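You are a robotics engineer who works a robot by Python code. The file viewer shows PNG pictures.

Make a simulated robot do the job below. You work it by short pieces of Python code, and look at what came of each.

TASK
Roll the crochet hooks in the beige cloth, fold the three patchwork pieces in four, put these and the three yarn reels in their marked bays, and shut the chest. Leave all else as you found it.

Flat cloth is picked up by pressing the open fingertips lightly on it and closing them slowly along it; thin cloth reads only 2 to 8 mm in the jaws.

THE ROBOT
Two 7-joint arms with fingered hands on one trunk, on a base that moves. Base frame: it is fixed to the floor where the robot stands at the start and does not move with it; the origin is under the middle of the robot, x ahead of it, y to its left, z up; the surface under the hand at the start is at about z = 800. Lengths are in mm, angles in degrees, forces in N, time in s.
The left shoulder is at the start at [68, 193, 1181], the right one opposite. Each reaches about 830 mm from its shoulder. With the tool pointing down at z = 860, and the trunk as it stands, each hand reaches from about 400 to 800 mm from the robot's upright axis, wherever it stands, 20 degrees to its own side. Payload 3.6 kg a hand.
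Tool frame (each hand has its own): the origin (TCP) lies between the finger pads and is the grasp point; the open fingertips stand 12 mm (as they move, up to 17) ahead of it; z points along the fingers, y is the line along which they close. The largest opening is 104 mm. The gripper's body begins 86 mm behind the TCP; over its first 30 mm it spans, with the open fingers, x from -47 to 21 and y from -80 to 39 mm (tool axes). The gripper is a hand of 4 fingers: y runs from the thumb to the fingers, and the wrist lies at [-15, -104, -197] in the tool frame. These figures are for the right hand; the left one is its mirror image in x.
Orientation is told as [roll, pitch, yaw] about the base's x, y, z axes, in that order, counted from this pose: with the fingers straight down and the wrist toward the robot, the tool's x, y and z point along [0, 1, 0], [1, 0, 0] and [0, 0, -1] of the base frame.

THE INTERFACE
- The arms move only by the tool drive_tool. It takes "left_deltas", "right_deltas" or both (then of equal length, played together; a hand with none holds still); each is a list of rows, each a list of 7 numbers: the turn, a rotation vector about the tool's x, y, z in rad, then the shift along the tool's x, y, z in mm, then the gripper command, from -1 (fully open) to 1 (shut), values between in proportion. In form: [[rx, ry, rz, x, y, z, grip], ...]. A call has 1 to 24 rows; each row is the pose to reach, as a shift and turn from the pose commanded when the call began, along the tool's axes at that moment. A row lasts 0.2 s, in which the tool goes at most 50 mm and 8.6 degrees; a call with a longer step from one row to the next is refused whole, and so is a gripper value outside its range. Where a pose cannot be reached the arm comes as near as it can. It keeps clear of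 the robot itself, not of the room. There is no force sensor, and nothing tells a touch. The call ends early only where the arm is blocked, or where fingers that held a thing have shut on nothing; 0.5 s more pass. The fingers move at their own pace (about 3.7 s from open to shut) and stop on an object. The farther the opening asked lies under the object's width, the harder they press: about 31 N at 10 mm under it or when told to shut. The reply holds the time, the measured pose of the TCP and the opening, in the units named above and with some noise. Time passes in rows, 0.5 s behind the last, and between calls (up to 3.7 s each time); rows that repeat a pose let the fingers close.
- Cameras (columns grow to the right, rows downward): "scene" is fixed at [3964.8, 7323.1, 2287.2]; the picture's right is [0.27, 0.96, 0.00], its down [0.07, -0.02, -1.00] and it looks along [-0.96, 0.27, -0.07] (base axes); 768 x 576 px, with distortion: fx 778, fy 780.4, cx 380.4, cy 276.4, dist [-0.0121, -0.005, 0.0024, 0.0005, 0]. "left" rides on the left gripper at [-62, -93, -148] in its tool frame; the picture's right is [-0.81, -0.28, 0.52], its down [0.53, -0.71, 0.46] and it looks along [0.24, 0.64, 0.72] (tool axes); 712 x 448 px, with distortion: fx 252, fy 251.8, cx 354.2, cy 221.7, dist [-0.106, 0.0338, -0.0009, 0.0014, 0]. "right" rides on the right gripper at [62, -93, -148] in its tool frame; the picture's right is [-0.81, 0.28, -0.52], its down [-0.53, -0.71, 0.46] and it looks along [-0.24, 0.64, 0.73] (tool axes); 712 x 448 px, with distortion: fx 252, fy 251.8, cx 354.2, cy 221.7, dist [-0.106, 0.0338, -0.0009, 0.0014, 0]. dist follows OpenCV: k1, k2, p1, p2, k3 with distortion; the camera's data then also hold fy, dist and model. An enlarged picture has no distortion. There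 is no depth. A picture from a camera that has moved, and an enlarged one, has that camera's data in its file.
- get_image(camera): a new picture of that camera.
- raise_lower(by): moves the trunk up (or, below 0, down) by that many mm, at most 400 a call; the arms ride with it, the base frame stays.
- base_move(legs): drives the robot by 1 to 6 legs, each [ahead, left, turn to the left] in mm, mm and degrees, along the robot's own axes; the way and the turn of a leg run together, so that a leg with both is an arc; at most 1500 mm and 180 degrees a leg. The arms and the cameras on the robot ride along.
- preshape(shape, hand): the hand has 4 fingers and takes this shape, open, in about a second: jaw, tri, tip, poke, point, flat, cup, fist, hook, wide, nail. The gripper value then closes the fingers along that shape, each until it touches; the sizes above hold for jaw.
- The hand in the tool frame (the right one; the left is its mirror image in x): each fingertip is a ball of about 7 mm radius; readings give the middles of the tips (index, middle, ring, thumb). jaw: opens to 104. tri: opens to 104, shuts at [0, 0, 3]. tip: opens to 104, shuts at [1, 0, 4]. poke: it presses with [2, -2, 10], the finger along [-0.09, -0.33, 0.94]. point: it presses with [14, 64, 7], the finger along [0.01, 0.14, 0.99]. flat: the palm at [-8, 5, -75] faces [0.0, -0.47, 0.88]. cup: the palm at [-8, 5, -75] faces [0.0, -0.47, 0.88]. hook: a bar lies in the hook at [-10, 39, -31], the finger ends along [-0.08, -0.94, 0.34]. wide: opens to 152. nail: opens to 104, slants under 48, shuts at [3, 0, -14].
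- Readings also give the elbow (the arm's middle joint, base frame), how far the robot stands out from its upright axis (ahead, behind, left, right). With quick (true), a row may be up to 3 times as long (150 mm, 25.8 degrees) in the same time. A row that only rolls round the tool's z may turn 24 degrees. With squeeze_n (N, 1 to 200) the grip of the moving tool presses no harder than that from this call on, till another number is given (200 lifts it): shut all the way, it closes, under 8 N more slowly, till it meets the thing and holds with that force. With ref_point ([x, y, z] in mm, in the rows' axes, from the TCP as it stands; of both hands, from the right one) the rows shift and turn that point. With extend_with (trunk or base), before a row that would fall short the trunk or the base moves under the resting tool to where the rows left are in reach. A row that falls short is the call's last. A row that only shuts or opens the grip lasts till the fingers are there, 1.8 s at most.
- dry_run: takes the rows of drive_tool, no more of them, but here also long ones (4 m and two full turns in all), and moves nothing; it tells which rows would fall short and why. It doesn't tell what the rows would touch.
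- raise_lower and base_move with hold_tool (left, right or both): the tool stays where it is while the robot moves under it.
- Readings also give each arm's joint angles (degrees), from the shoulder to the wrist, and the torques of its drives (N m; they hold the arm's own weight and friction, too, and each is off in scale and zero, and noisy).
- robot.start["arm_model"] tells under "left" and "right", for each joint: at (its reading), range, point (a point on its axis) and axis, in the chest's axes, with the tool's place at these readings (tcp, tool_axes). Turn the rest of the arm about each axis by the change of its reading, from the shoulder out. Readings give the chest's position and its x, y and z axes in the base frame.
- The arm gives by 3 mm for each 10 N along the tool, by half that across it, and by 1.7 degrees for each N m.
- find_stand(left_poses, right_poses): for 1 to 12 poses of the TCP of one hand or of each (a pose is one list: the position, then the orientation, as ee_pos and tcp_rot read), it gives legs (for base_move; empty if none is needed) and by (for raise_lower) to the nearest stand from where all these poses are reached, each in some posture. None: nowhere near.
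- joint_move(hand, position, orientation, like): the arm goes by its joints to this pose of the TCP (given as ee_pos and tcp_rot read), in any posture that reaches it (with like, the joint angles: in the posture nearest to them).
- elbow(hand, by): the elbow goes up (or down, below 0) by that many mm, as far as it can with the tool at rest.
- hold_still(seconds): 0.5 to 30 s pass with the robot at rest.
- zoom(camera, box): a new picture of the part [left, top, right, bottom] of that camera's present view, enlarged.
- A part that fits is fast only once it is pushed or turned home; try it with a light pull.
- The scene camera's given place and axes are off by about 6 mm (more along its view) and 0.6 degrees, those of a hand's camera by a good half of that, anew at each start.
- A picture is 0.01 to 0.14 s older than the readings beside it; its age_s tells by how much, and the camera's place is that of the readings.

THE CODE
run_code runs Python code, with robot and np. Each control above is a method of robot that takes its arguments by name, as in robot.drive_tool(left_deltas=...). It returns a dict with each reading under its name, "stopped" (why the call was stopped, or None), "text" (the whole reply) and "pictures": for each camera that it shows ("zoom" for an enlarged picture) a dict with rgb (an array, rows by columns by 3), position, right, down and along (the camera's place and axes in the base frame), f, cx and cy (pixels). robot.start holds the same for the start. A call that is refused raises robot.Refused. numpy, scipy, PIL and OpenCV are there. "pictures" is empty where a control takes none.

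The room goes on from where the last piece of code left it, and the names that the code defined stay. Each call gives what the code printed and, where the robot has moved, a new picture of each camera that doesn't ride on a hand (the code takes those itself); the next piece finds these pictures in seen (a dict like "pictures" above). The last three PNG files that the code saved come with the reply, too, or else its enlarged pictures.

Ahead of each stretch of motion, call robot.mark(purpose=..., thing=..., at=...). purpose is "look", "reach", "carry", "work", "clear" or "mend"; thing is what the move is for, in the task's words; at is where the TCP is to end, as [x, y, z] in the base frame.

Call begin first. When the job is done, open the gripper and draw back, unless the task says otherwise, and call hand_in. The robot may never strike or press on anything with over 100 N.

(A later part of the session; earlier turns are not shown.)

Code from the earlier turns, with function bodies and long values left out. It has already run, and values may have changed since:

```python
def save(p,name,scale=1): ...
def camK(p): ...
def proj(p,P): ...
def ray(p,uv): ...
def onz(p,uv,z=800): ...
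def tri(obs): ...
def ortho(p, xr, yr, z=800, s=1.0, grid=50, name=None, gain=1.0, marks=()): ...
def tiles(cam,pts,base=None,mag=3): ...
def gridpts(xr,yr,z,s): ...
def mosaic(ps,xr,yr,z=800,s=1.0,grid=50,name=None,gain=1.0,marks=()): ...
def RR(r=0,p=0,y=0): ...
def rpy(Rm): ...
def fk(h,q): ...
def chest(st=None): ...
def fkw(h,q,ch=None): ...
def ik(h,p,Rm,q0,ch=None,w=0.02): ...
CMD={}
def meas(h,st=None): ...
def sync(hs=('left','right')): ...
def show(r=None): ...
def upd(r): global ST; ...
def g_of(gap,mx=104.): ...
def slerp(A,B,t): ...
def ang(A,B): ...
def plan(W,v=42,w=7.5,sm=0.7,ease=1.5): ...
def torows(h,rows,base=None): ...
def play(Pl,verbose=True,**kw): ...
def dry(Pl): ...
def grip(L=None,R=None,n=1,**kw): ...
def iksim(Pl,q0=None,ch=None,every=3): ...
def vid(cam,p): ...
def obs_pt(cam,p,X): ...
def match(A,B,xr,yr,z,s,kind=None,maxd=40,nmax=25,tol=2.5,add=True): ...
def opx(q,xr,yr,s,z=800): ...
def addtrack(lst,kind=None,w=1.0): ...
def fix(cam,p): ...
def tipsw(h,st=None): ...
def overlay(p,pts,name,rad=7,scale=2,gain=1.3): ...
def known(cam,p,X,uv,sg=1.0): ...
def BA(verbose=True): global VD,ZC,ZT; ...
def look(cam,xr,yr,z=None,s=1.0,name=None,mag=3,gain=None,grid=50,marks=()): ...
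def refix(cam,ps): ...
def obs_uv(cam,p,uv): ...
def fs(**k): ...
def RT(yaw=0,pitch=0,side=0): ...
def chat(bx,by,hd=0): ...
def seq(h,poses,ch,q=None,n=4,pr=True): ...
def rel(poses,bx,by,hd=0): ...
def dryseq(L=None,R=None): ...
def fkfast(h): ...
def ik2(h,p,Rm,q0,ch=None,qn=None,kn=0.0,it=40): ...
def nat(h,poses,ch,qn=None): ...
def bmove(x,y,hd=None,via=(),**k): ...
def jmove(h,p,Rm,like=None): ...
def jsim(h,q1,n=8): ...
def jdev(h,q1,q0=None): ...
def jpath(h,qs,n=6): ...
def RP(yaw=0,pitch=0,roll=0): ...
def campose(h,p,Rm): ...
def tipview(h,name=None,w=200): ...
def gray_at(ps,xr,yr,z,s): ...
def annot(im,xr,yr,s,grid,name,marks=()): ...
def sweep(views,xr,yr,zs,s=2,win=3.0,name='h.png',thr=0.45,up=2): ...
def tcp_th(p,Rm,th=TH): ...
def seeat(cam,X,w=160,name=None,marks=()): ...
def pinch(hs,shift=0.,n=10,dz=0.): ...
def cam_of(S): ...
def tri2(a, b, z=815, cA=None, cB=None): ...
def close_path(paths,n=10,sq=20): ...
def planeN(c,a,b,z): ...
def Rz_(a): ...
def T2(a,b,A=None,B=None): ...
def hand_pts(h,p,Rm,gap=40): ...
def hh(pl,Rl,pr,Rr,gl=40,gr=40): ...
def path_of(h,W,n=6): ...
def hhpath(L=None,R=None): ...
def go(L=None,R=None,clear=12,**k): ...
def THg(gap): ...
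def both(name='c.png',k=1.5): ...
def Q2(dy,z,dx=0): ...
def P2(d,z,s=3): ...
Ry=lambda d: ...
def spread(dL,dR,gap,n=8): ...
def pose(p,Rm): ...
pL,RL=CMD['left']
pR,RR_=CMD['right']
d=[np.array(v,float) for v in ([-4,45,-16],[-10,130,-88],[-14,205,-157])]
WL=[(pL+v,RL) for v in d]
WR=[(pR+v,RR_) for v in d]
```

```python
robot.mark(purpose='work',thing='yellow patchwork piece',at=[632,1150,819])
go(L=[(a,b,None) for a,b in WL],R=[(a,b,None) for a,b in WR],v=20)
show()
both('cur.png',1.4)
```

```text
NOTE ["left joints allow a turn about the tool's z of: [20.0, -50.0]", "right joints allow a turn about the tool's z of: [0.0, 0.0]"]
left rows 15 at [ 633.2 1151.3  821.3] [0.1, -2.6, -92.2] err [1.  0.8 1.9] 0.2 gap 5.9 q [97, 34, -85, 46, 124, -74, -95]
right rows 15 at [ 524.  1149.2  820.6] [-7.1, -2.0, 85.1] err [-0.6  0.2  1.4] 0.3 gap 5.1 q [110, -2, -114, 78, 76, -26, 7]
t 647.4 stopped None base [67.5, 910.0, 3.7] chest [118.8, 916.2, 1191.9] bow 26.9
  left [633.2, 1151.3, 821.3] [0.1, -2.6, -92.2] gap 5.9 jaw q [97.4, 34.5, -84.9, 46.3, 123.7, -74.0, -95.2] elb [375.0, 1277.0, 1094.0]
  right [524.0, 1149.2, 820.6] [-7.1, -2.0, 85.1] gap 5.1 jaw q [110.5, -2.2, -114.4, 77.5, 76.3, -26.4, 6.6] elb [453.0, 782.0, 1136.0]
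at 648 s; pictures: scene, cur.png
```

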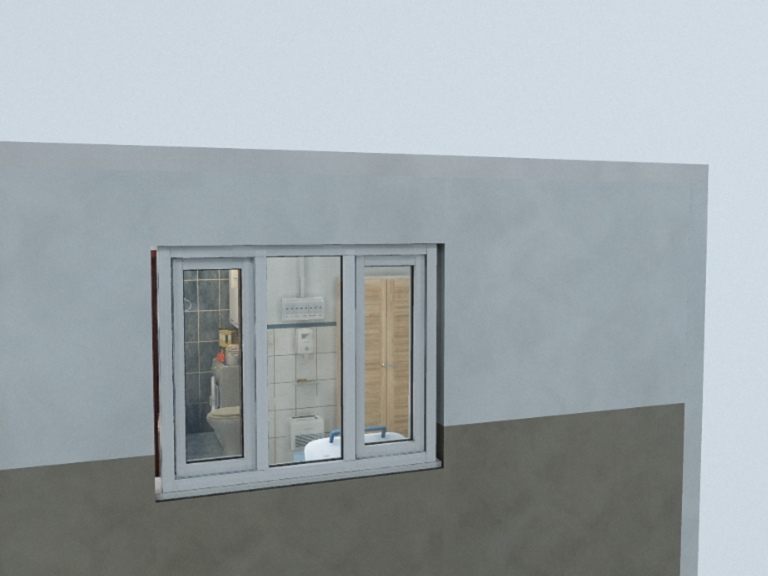

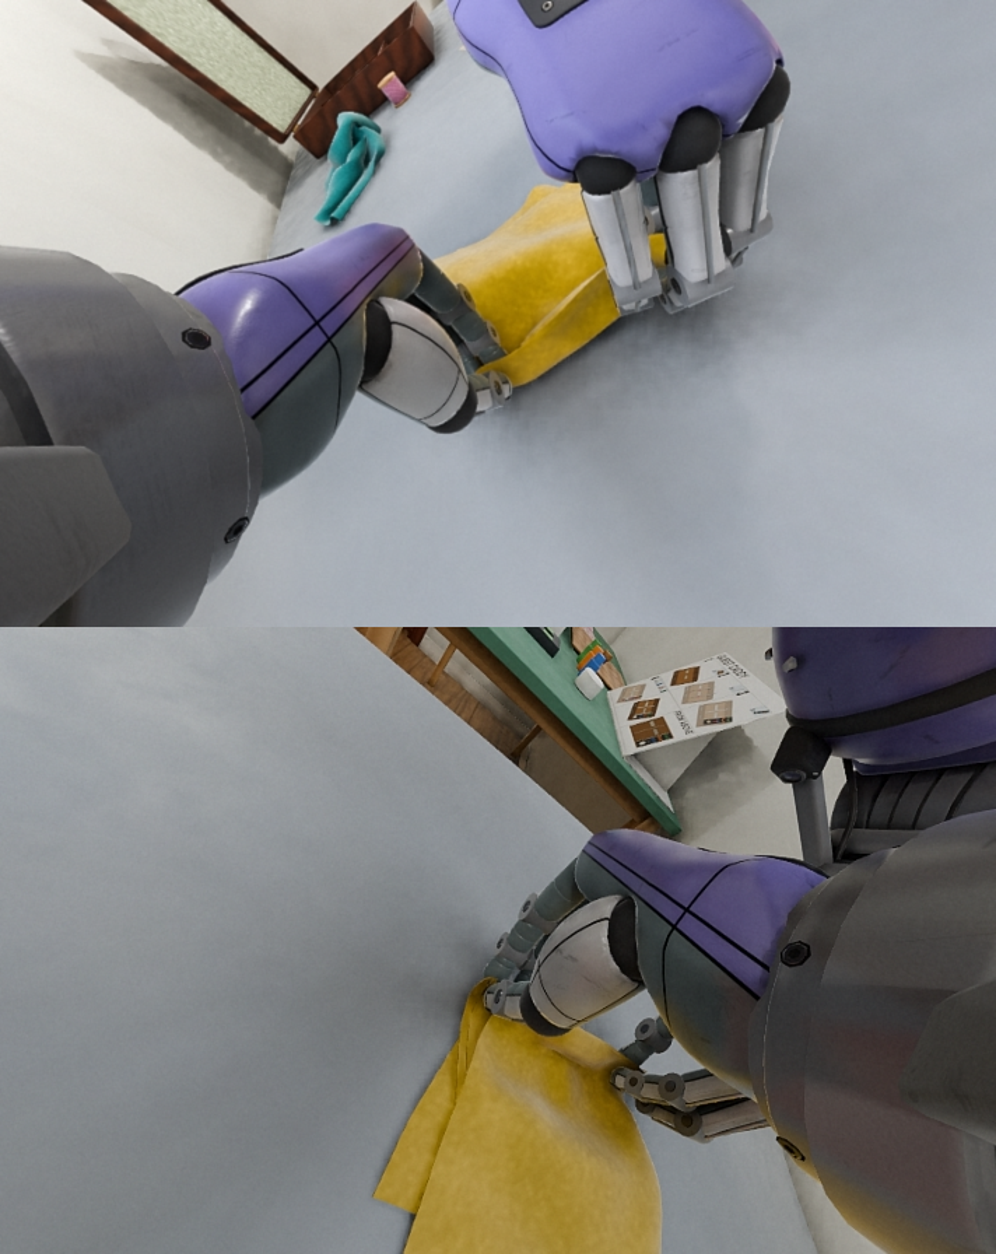

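```python
SA=look('left',(440,720),(940,1220),z=803,s=2.5,name='a.png')
SB=look('right',(440,720),(940,1220),z=803,s=2.5,name='b.png')
```

```text
at 648 s; pictures: a.png, b.png
```

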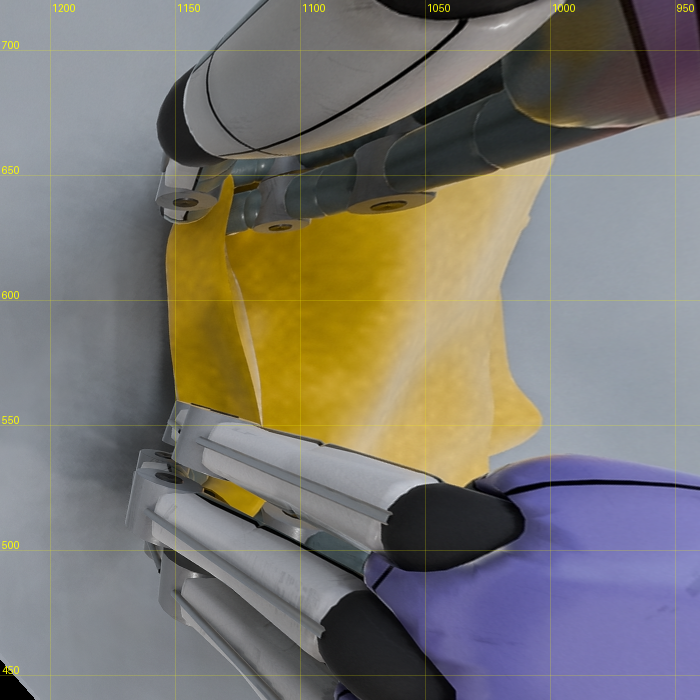

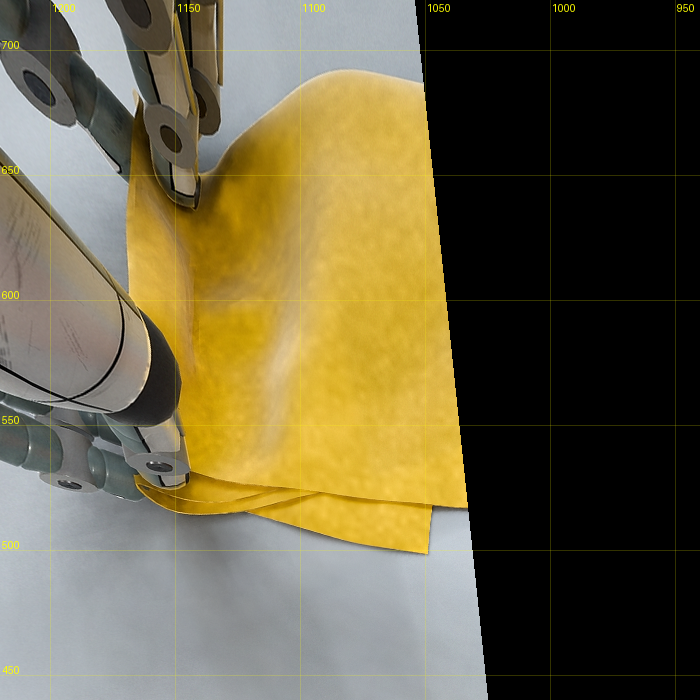

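```python
robot.zoom(camera='left',box=[290,110,480,300])
robot.zoom(camera='right',box=[240,230,500,448])
```

```text
at 648 s; pictures: 2352_zoom.png, 2353_zoom.png
```

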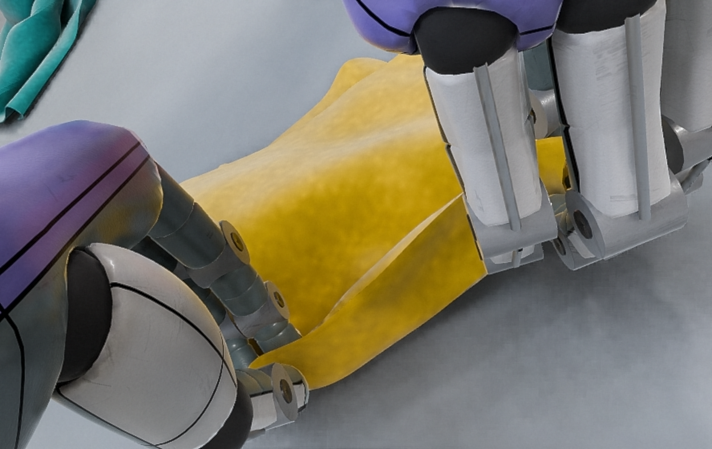

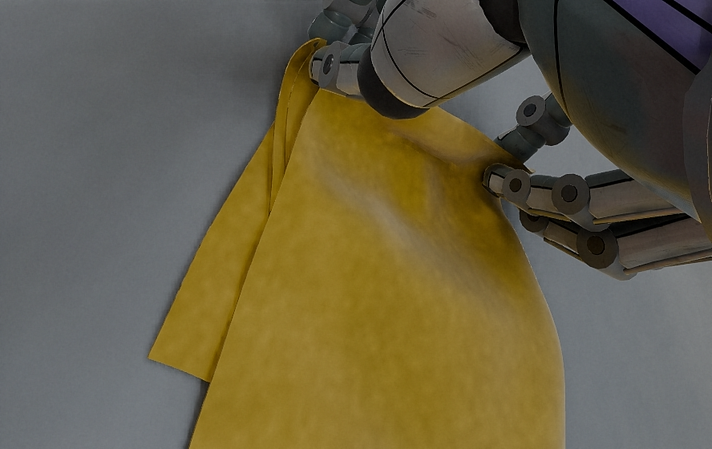

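```python
pL,RL=CMD['left']; pR,RR_=CMD['right']
d=[np.array(v,float) for v in ([-4,15,8],[-10,42,3])]
WL=[(pL+v,RL) for v in d]; WR=[(pR+v,RR_) for v in d]
dryseq(L=WL,R=WR)
robot.mark(purpose='work',thing='yellow patchwork piece',at=list(WL[-1][0]))
go(L=[(a,b,None) for a,b in WL],R=[(a,b,None) for a,b in WR],v=12)
show()
both('cur.png',1.4)
SA=look('left',(440,720),(980,1260),z=803,s=2.5,name='a.png')
SB=look('right',(440,720),(980,1260),z=803,s=2.5,name='b.png')
```

```text
every row is in reach
NOTE ["left joints allow a turn about the tool's z of: [20.0, -50.0]", "right joints allow a turn about the tool's z of: [80.0, 0.0]"]
left rows 6 at [ 623.2 1192.8  823.5] [0.1, -2.5, -92.3] err [1.  0.3 1.1] 0.3 gap 5.9 q [97, 38, -84, 45, 124, -77, -99]
right rows 6 at [ 514.4 1190.9  823.4] [-7.1, -2.0, 85.1] err [-0.2 -0.1  1.2] 0.3 gap 5.1 q [102, -7, -103, 70, 71, -36, 2]
t 649.3 stopped None base [67.5, 910.0, 3.7] chest [119.0, 916.2, 1191.5] bow 27.0
  left [623.2, 1192.8, 823.5] [0.1, -2.5, -92.3] gap 5.9 jaw q [97.3, 37.9, -84.3, 44.7, 124.3, -77.2, -99.2] elb [364.0, 1293.0, 1096.0]
  right [514.4, 1190.9, 823.4] [-7.1, -2.0, 85.1] gap 5.1 jaw q [102.2, -7.0, -103.2, 70.5, 71.1, -35.7, 1.8] elb [438.0, 809.0, 1098.0]
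at 649 s; pictures: scene, cur.png, a.png, b.png
```

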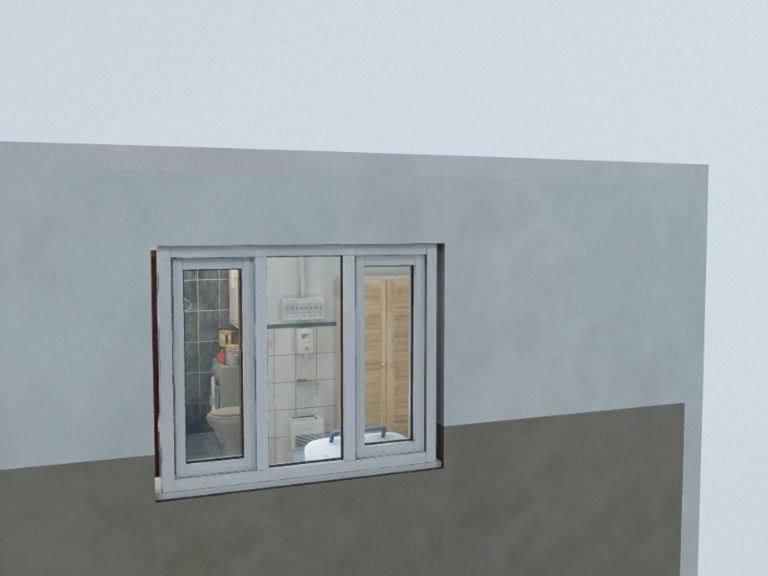

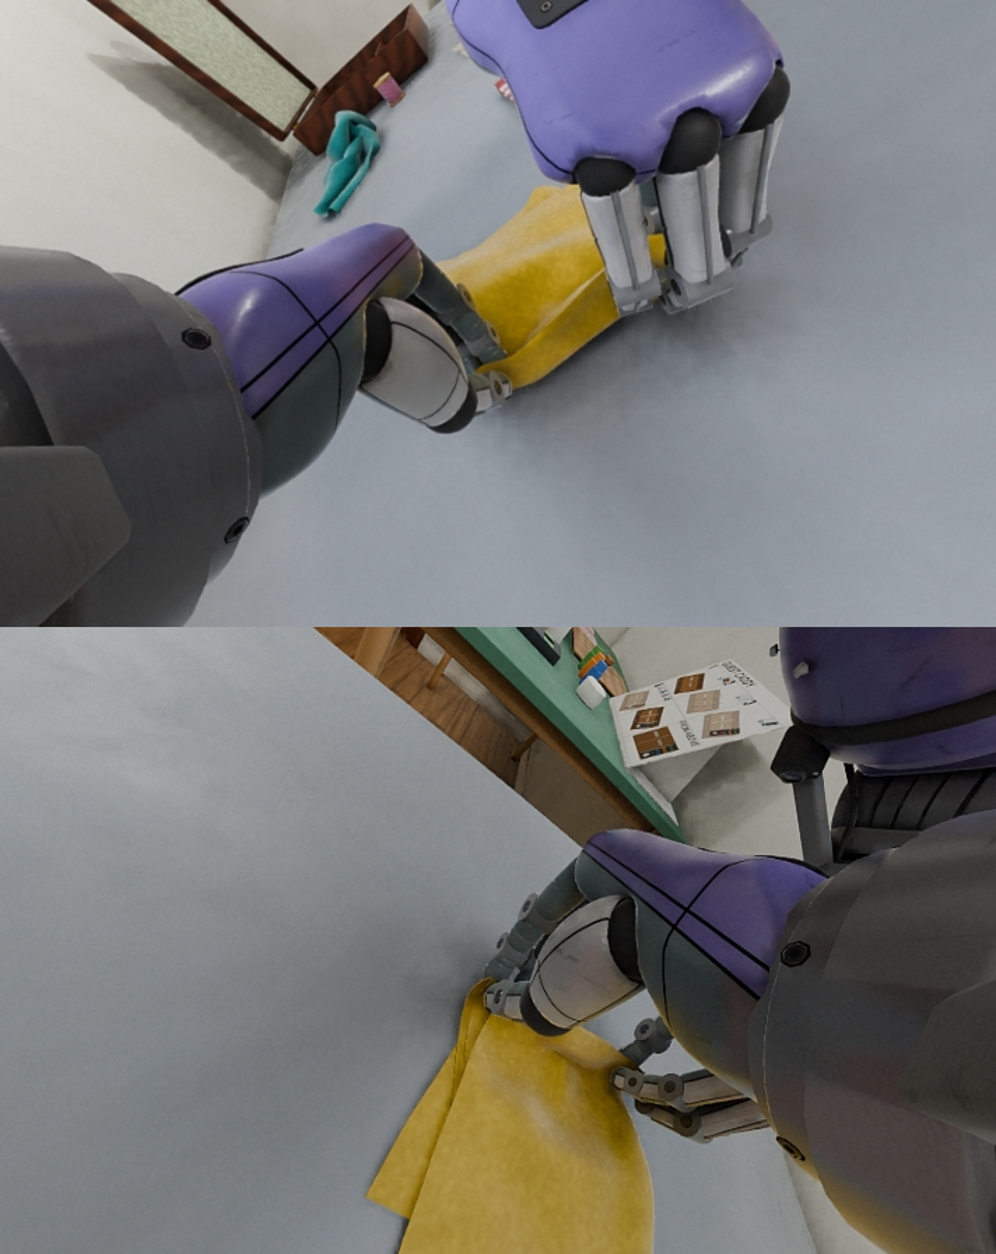

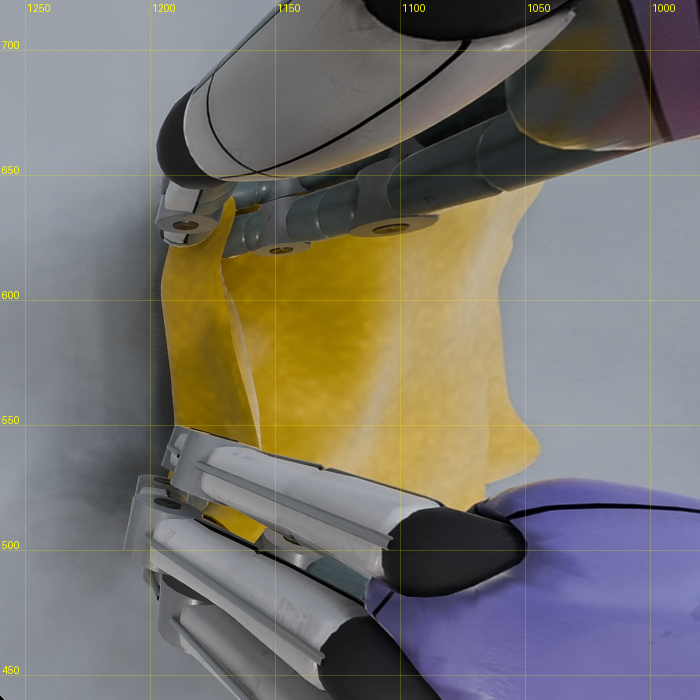

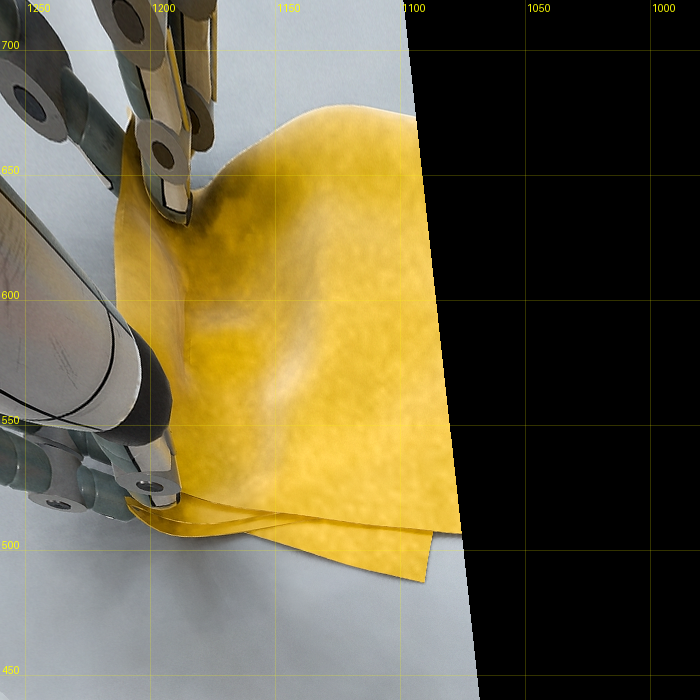

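```python
pL,RL=CMD['left']; pR,RR_=CMD['right']
d=[np.array(v,float) for v in ([0,-45,85],)]
WL=[(pL+v,RL) for v in d]; WR=[(pR+v,RR_) for v in d]
dryseq(L=WL,R=WR)
robot.mark(purpose='mend',thing='yellow patchwork piece',at=list(WL[-1][0]))
go(L=[(a,b,None) for a,b in WL],R=[(a,b,None) for a,b in WR],v=18)
show()
both('cur.png',1.4)
robot.zoom(camera='left',box=[320,150,580,380])
```

```text
every row is in reach
NOTE ["left joints allow a turn about the tool's z of: [50.0, -80.0]", "right joints allow a turn about the tool's z of: [110.0, -70.0]"]
left rows 7 at [ 623.  1147.4  907.7] [0.1, -2.4, -92.2] err [ 0.8 -0.1  0.3] 0.2 gap 5.9 q [104, 42, -83, 62, 122, -77, -83]
right rows 7 at [ 513.8 1146.   907.8] [-7.1, -2.0, 85.1] err [-0.8  0.   0.6] 0.3 gap 5.1 q [105, 4, -91, 88, 69, -49, 4]
t 651.1 stopped None base [67.5, 910.0, 3.7] chest [118.9, 916.3, 1192.3] bow 26.9
  left [623.0, 1147.4, 907.7] [0.1, -2.4, -92.2] gap 5.9 jaw q [104.4, 42.1, -83.1, 62.0, 121.8, -76.7, -82.8] elb [359.0, 1312.0, 1133.0]
  right [513.8, 1146.0, 907.8] [-7.1, -2.0, 85.1] gap 5.1 jaw q [105.3, 4.2, -91.2, 87.9, 68.9, -48.9, 3.9] elb [454.0, 750.0, 1120.0]
at 651 s; pictures: scene, cur.png
```

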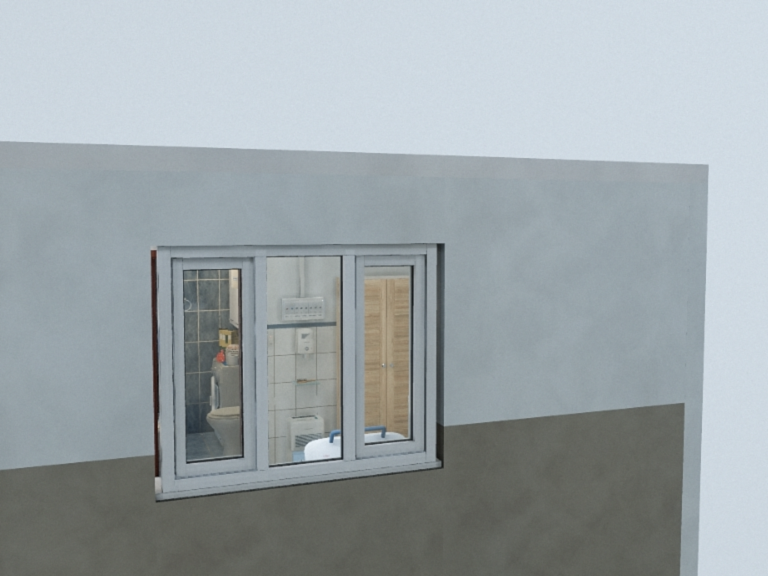

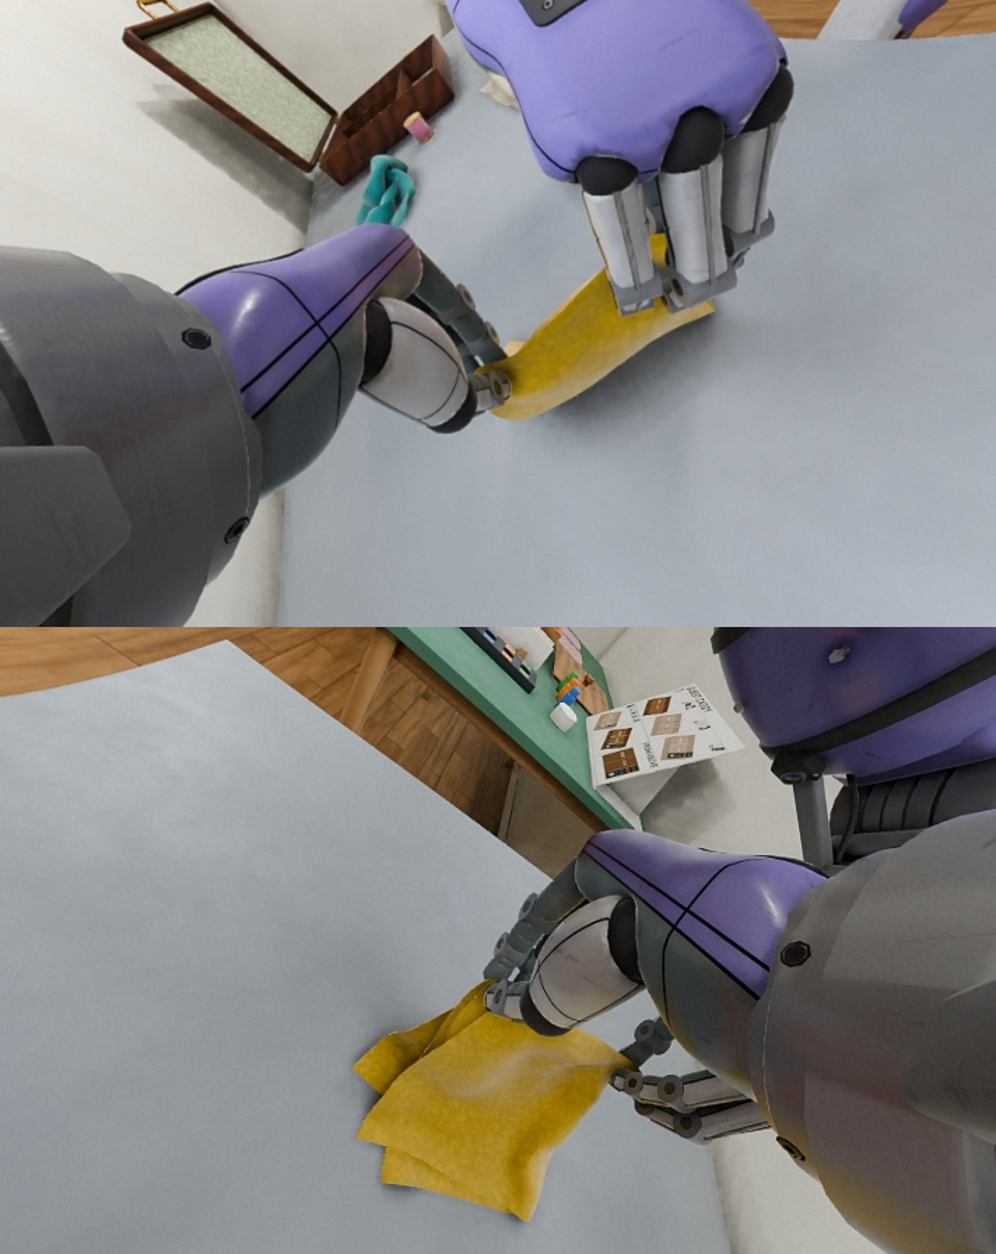

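```python
a=robot.zoom(camera='left',box=[330,160,540,330])
b=robot.zoom(camera='right',box=[230,240,480,440])
from PIL import Image
im=np.vstack([np.clip(a['pictures']['zoom']['rgb'].astype(float)*1.0,0,255),np.clip(b['pictures']['zoom']['rgb'].astype(float)*1.6,0,255)]).astype(np.uint8)
Image.fromarray(im).resize((int(im.shape[1]*1.4),int(im.shape[0]*1.4))).save('z.png')
SB=look('right',(440,720),(980,1260),z=803,s=2.5,name='b.png')
```

```text
at 651 s; pictures: z.png, b.png
```

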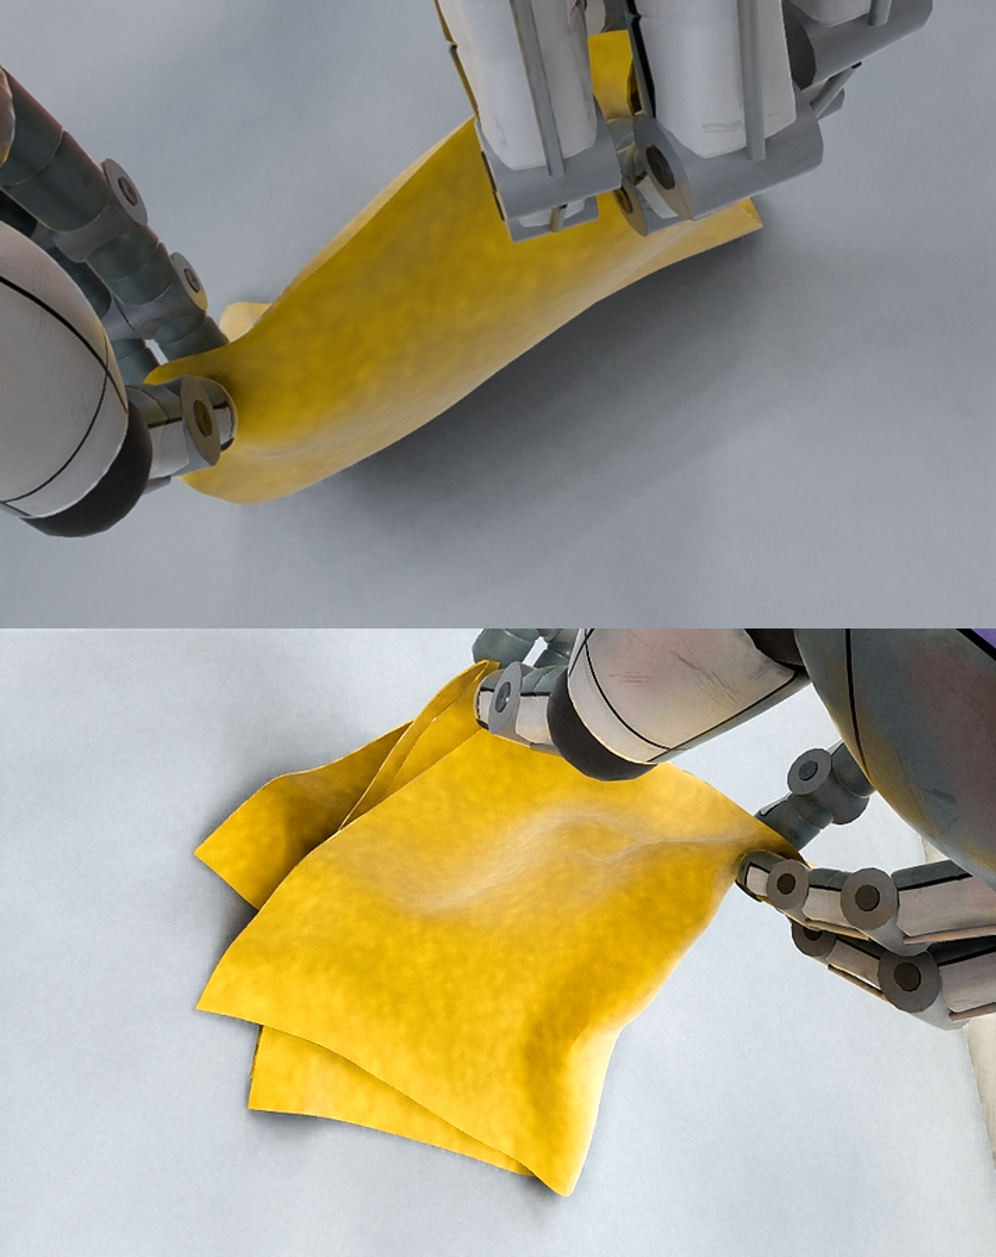

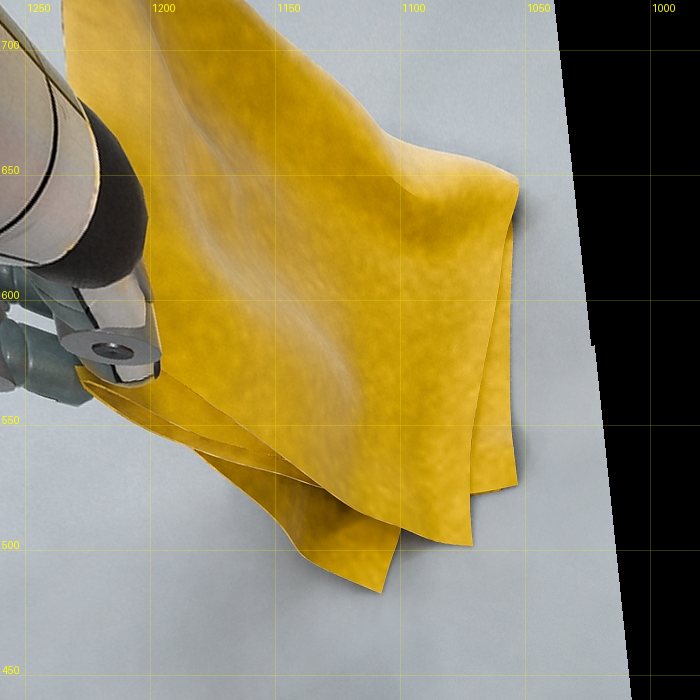

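```python
pL,RL=CMD['left']; pR,RR_=CMD['right']
from scipy.spatial.transform import Rotation as Ro
def Rx(d): return Ro.from_euler('x',d,degrees=True).as_matrix()
print((Rx(-25)@RL)[:,2], (Rx(-12)@RR_)[:,2])
RL1=Rx(-28)@RL; RR1=Rx(-10)@RR_
WL=[(pL+[-14,8,-6],RL1),(pL+[-40,55,-86],RL1)]; WR=[(pR+[-14,8,-6],RR1),(pR+[-40,55,-86],RR1)]
dryseq(L=WL,R=WR)
go(L=[(a,b,None) for a,b in WL],R=[(a,b,None) for a,b in WR],v=20,test=True)
```

```text
[-0.00152229 -0.46172453 -0.88702206] [ 0.12365426 -0.18586361 -0.97476374]
left hand would fall short: row 2 (row 2: the arm is stretched; short by 7.0 mm and 0.0 degrees; the last pose is in reach with the trunk moved by -100.0 mm; with extend_with the robot looks for a place from which the rows are in reach)
hand clearance 43
rows 11
left hand would fall short: row 11 (row 11: the arm is stretched; short by 4.0 mm and 0.0 degrees; the last pose is in reach with the trunk moved by -100.0 mm; with extend_with the robot looks for a place from which the rows are in reach)
left fingertips at the last pose, as now bent (base frame): [[578.0, 1193.0, 823.0], [594.0, 1193.0, 823.0], [611.0, 1198.0, 825.0], [582.0, 1206.0, 819.0]]
right fingertips at the last pose, as now bent (base frame): [[469.0, 1211.0, 816.0], [486.0, 1208.0, 820.0], [502.0, 1204.0, 824.0], [473.0, 1198.0, 822.0]]
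at 651 s; pictures: scene
```

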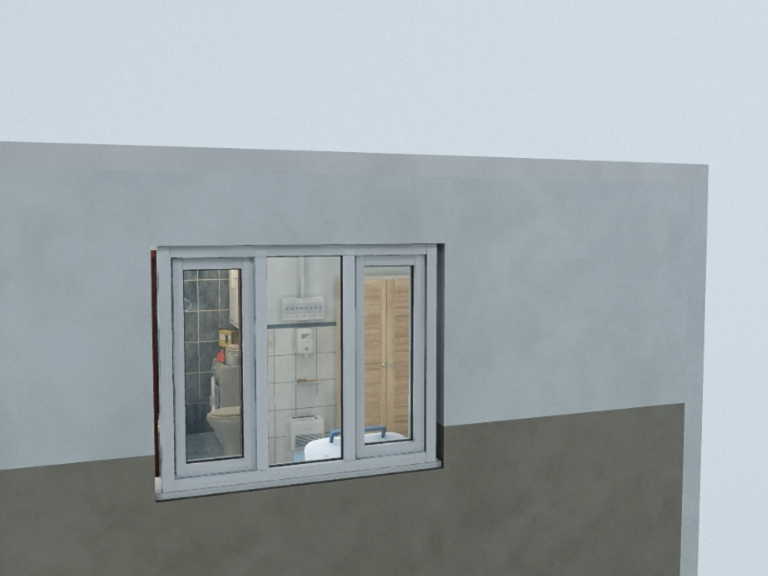

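```python
RL1=Rx(-26)@RL; RR1=Rx(-10)@RR_
WL=[(pL+[-6,6,-4],RL1)]; WR=[(pR+[-6,6,-4],RR1)]
dryseq(L=WL,R=WR)
robot.mark(purpose='work',thing='yellow patchwork piece',at=[600,1200,822])
go(L=[(a,b,None) for a,b in WL],R=[(a,b,None) for a,b in WR],v=20,w=6)
show()
both('cur.png',1.4)
```

```text
every row is in reach
NOTE ["left joints allow a turn about the tool's z of: [10.0, -70.0]", "right joints allow a turn about the tool's z of: [90.0, -50.0]"]
left rows 6 at [ 617.1 1153.9  903.8] [1.3, -28.3, -92.4] err [0.9 0.4 0.4] 0.3 gap 5.9 q [94, 40, -73, 43, 142, -88, -103]
right rows 6 at [ 508.5 1151.6  904.1] [-7.9, 7.7, 85.2] err [-0.1 -0.4  0.9] 0.5 gap 5.1 q [108, -3, -93, 81, 73, -58, 3]
t 652.8 stopped None base [67.5, 910.0, 3.7] chest [118.9, 916.2, 1192.2] bow 26.9
  left [617.1, 1153.9, 903.8] [1.3, -28.3, -92.4] gap 5.9 jaw q [94.0, 39.7, -72.6, 42.7, 141.6, -88.0, -102.7] elb [355.0, 1302.0, 1091.0]
  right [508.5, 1151.6, 904.1] [-7.9, 7.7, 85.2] gap 5.1 jaw q [108.3, -3.2, -92.7, 80.9, 72.8, -57.6, 2.6] elb [451.0, 790.0, 1136.0]
at 653 s; pictures: scene, cur.png
```

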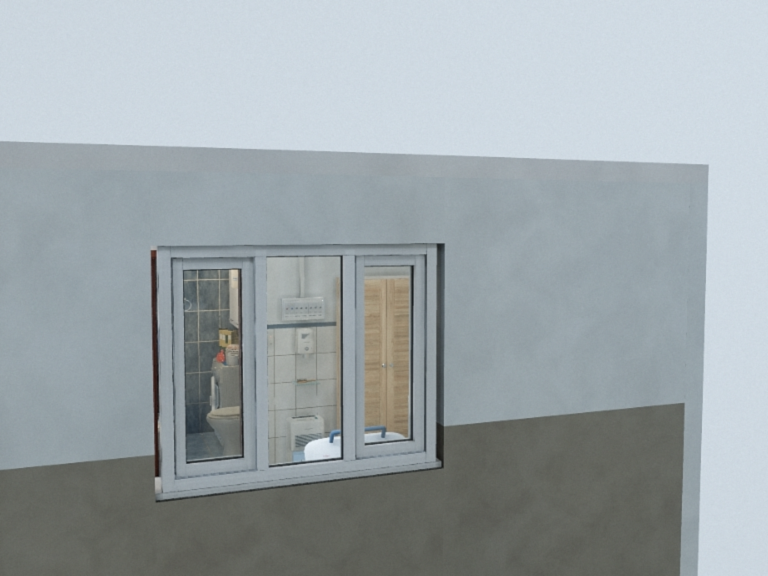

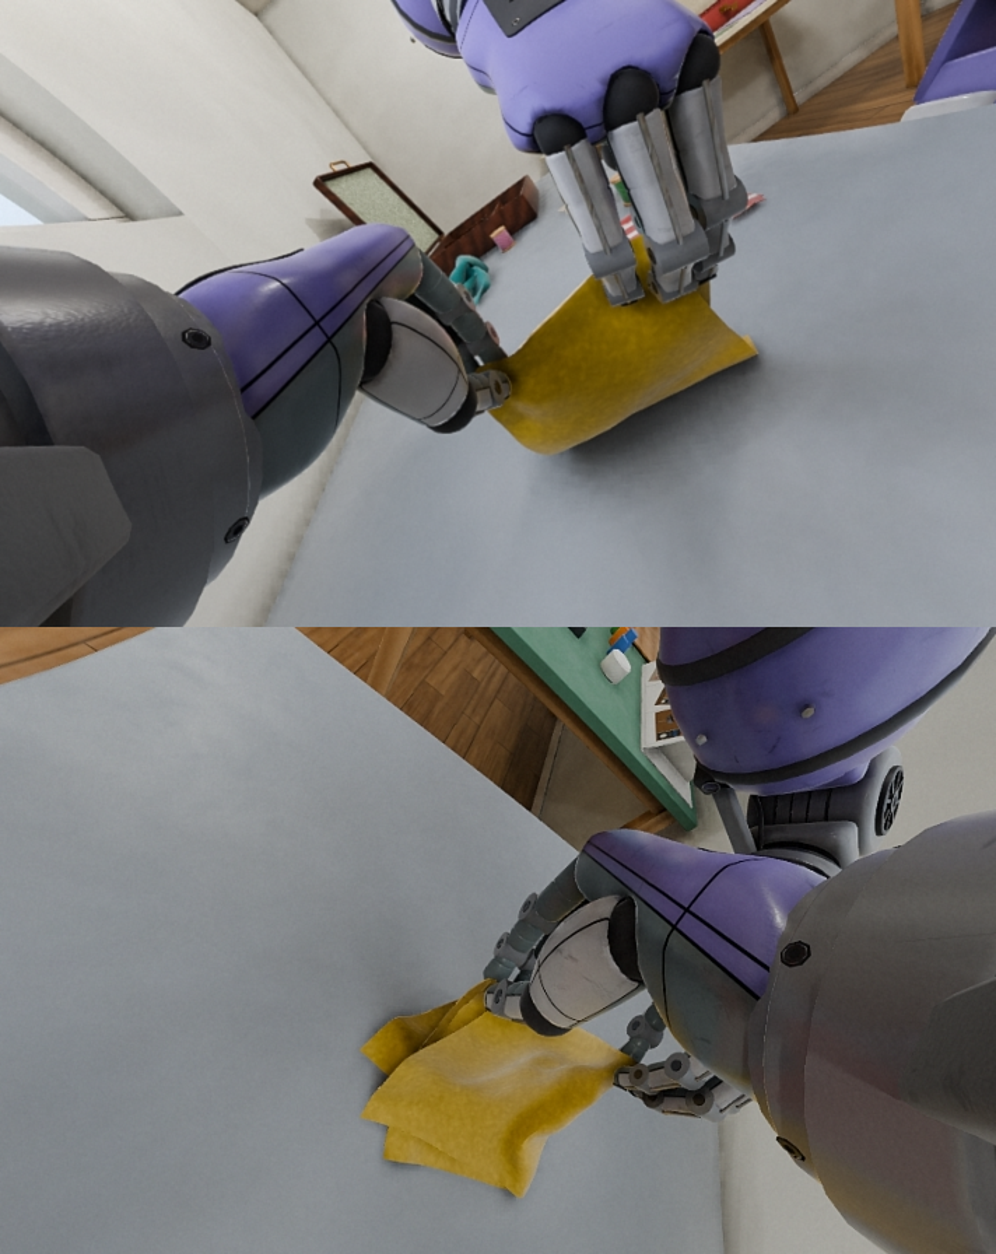

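```python
pL,_=CMD['left']; pR,_=CMD['right']
for a,dx,dy in ((-18,-14,45),(-14,-14,45),(-10,-14,45),(-14,-18,40)):
    RL2=Rx(a)@RL
    WL=[(pL+[dx*.5,dy*.55,-40],Rx((a-26)/2)@RL),(pL+[dx,dy,-83],RL2)]; WR=[(pR+[dx*.5,dy*.55,-40],RR1),(pR+[dx,dy,-83],RR1)]
    print(a,dx,dy); dryseq(L=WL,R=WR)
```

```text
-18 -14 45
every row is in reach
-14 -14 45
every row is in reach
-10 -14 45
every row is in reach
-14 -18 40
every row is in reach
at 653 s; pictures: scene
```

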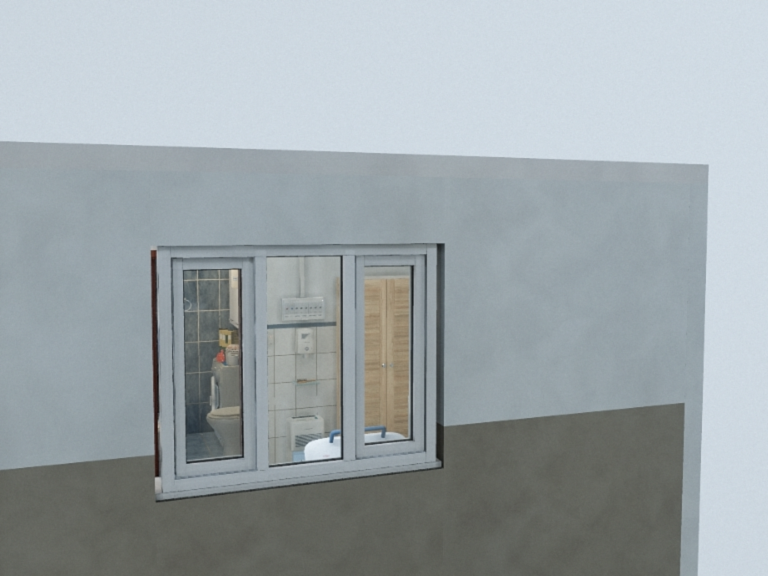

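```python
a,dx,dy=-18,-14,48
RL2=Rx(a)@RL
WL=[(pL+[dx*.5,dy*.6,-40],Rx((a-26)/2)@RL),(pL+[dx,dy,-81],RL2)]; WR=[(pR+[dx*.5,dy*.6,-40],RR1),(pR+[dx,dy,-81],RR1)]
go(L=[(a,b,None) for a,b in WL],R=[(a,b,None) for a,b in WR],v=16,w=6)
show()
both('cur.png',1.4)
SA=look('left',(440,720),(980,1260),z=803,s=2.5,name='a.png')
SB=look('right',(440,720),(980,1260),z=803,s=2.5,name='b.png')
```

```text
NOTE ["left joints allow a turn about the tool's z of: [0.0, -70.0]", "right joints allow a turn about the tool's z of: [60.0, -30.0]"]
left rows 8 at [ 602.8 1202.7  823.5] [0.9, -20.4, -92.3] err [0.6 1.2 1.1] 0.3 gap 5.9 q [91, 34, -74, 25, 135, -92, -115]
right rows 8 at [ 494.1 1200.6  823.4] [-7.9, 7.7, 85.2] err [-0.5  0.6  1.2] 0.5 gap 5.1 q [95, -14, -92, 65, 63, -54, -2]
t 655.0 stopped None base [67.5, 910.0, 3.7] chest [118.5, 916.4, 1192.9] bow 26.8
  left [602.8, 1202.7, 823.5] [0.9, -20.4, -92.3] gap 5.9 jaw q [90.9, 34.1, -74.5, 24.9, 134.9, -91.9, -115.2] elb [366.0, 1276.0, 1071.0]
  right [494.1, 1200.6, 823.4] [-7.9, 7.7, 85.2] gap 5.1 jaw q [95.2, -13.9, -92.3, 64.6, 63.0, -54.3, -2.3] elb [416.0, 844.0, 1074.0]
at 655 s; pictures: scene, cur.png, a.png, b.png
```

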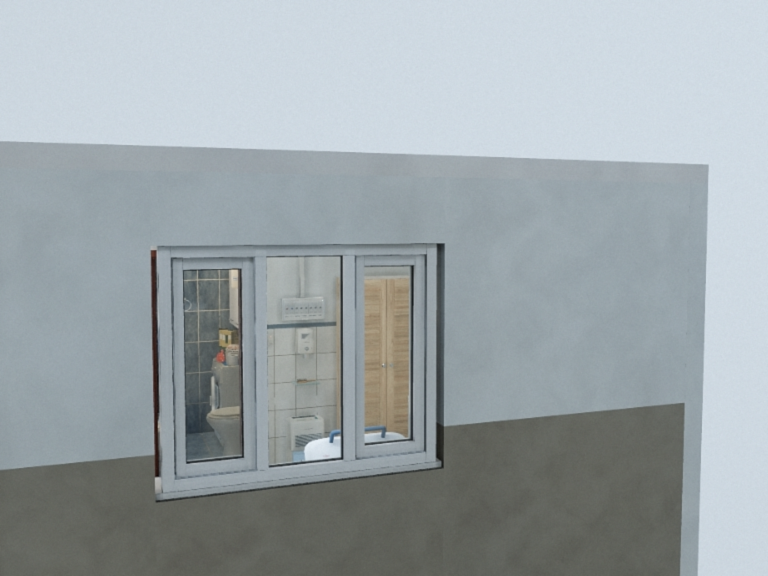

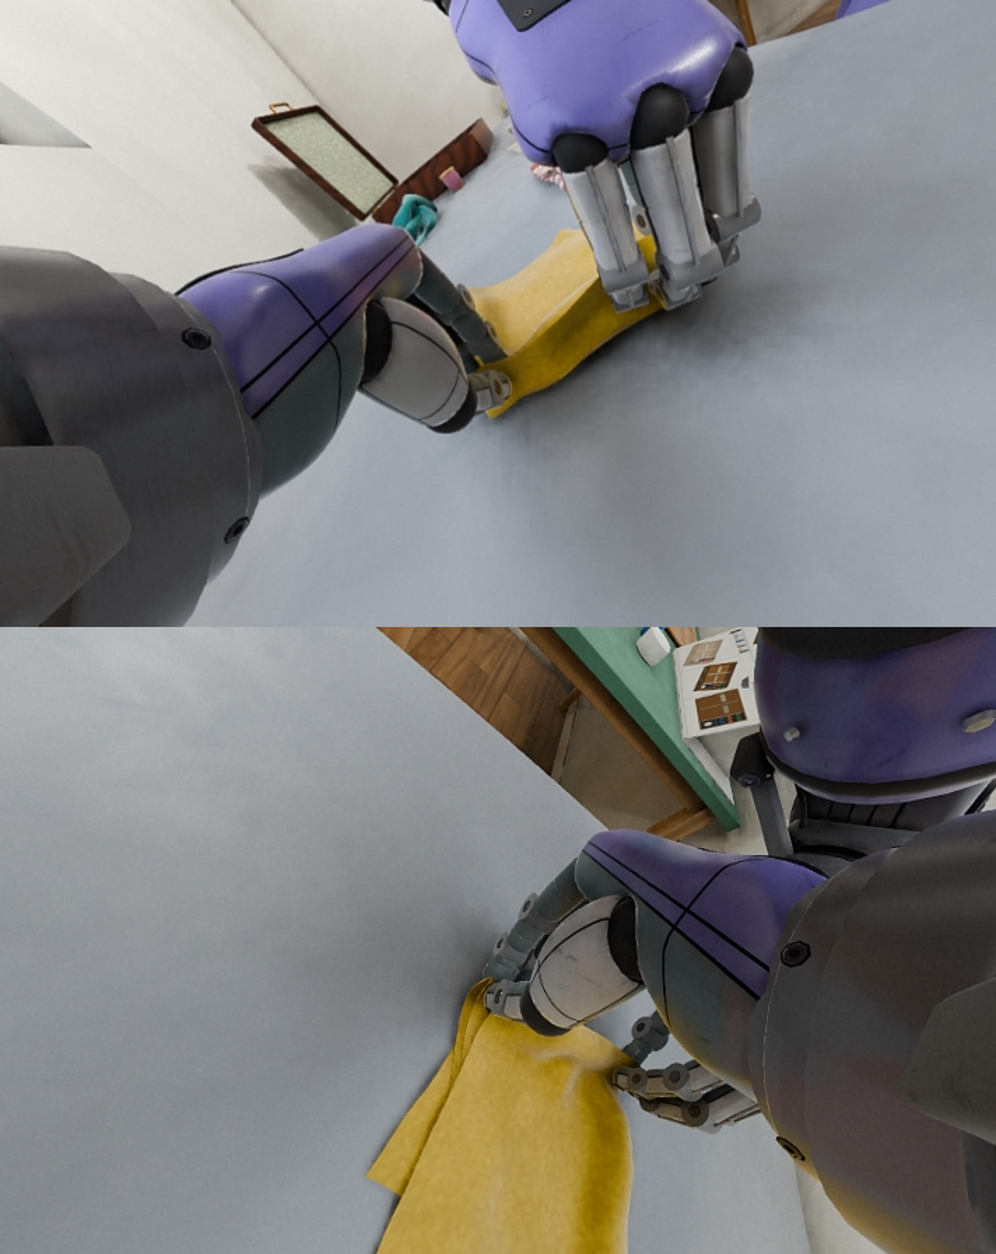

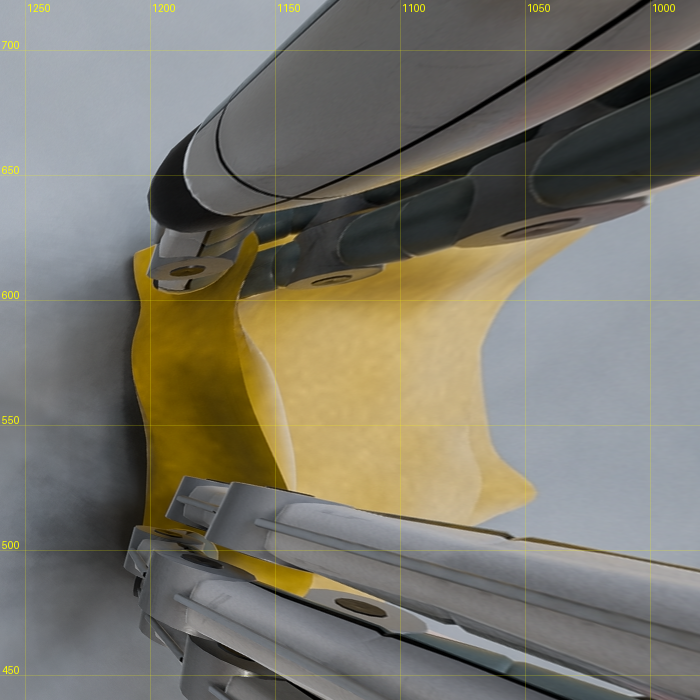

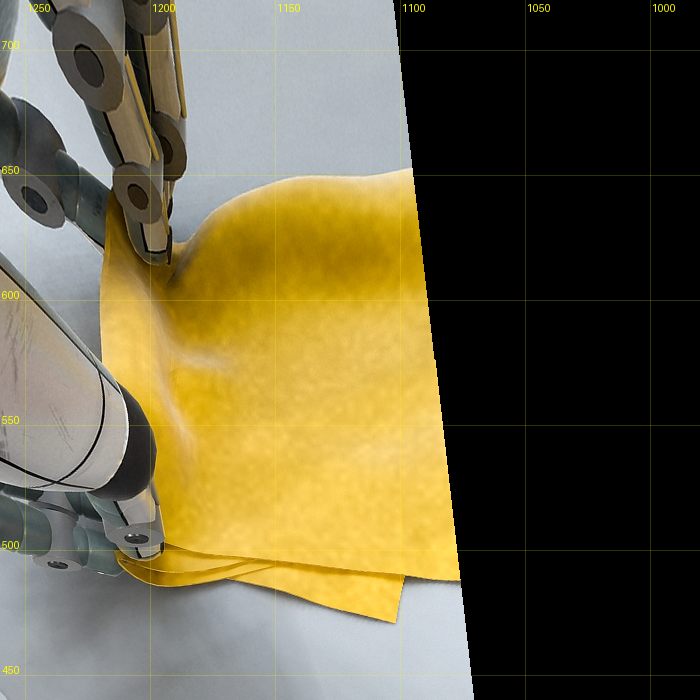

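```python
pL,RLc=CMD['left']; pR,RRc=CMD['right']
g=g_of(26)
RL3=Rx(-4)@RL
WL=[(pL+[-3,24,9],Rx(-10)@RL),(pL+[-10,30,70],RL3)]; WR=[(pR+[-3,24,9],RRc),(pR+[-10,30,70],RR_)]
dryseq(L=WL,R=WR)
robot.mark(purpose='clear',thing='yellow patchwork piece',at=list(WL[-1][0]))
grip(L=g,R=g)
show()
go(L=[(a,b,None) for a,b in WL],R=[(a,b,None) for a,b in WR],v=14,w=6)
show()
both('cur.png',1.4)
SA=look('left',(440,720),(1000,1280),z=803,s=2.5,name='a.png')
SB=look('right',(440,720),(1000,1280),z=803,s=2.5,name='b.png')
```

```text
every row is in reach
NOTE ["left joints allow a turn about the tool's z of: [0.0, -70.0]", "right joints allow a turn about the tool's z of: [60.0, -30.0]"]
left rows 1 at [ 603.1 1202.2  823. ] [0.9, -20.3, -92.2] err [0.9 0.7 0.6] 0.3 gap 25.1 q [91, 34, -74, 25, 135, -92, -115]
right rows 1 at [ 494.3 1200.4  823.6] [-7.9, 7.7, 85.2] err [-0.3  0.4  1.4] 0.5 gap 24.3 q [95, -14, -92, 65, 63, -54, -2]
t 656.1 stopped None base [67.5, 910.0, 3.7] chest [118.7, 916.2, 1192.9] bow 26.8
  left [603.1, 1202.2, 823.0] [0.9, -20.3, -92.2] gap 25.1 jaw q [90.9, 34.1, -74.5, 25.0, 134.9, -91.8, -115.2] elb [366.0, 1276.0, 1071.0]
  right [494.3, 1200.4, 823.6] [-7.9, 7.7, 85.2] gap 24.3 jaw q [95.3, -13.9, -92.3, 64.7, 63.0, -54.3, -2.3] elb [416.0, 844.0, 1074.0]
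NOTE ["left joints allow a turn about the tool's z of: [80.0, -90.0]", "right joints allow a turn about the tool's z of: [60.0, -40.0]"]
left rows 8 at [ 593.1 1231.8  893.2] [0.4, -6.6, -92.1] err [0.9 0.3 0.8] 0.3 gap 25.1 q [100, 50, -80, 57, 127, -83, -96]
right rows 8 at [ 484.3 1230.   893.5] [-7.1, -2.0, 85.1] err [-0.3  0.   1.3] 0.3 gap 24.3 q [99, -12, -87, 74, 62, -53, 4]
t 658.2 stopped None base [67.5, 910.0, 3.7] chest [119.0, 916.2, 1191.9] bow 26.9
  left [593.1, 1231.8, 893.2] [0.4, -6.6, -92.1] gap 25.1 jaw q [100.2, 50.1, -80.2, 56.7, 126.8, -83.0, -95.5] elb [326.0, 1343.0, 1124.0]
  right [484.3, 1230.0, 893.5] [-7.1, -2.0, 85.1] gap 24.3 jaw q [98.7, -11.6, -87.0, 73.6, 61.7, -52.6, 3.6] elb [428.0, 833.0, 1091.0]
at 658 s; pictures: scene, cur.png, a.png, b.png
```

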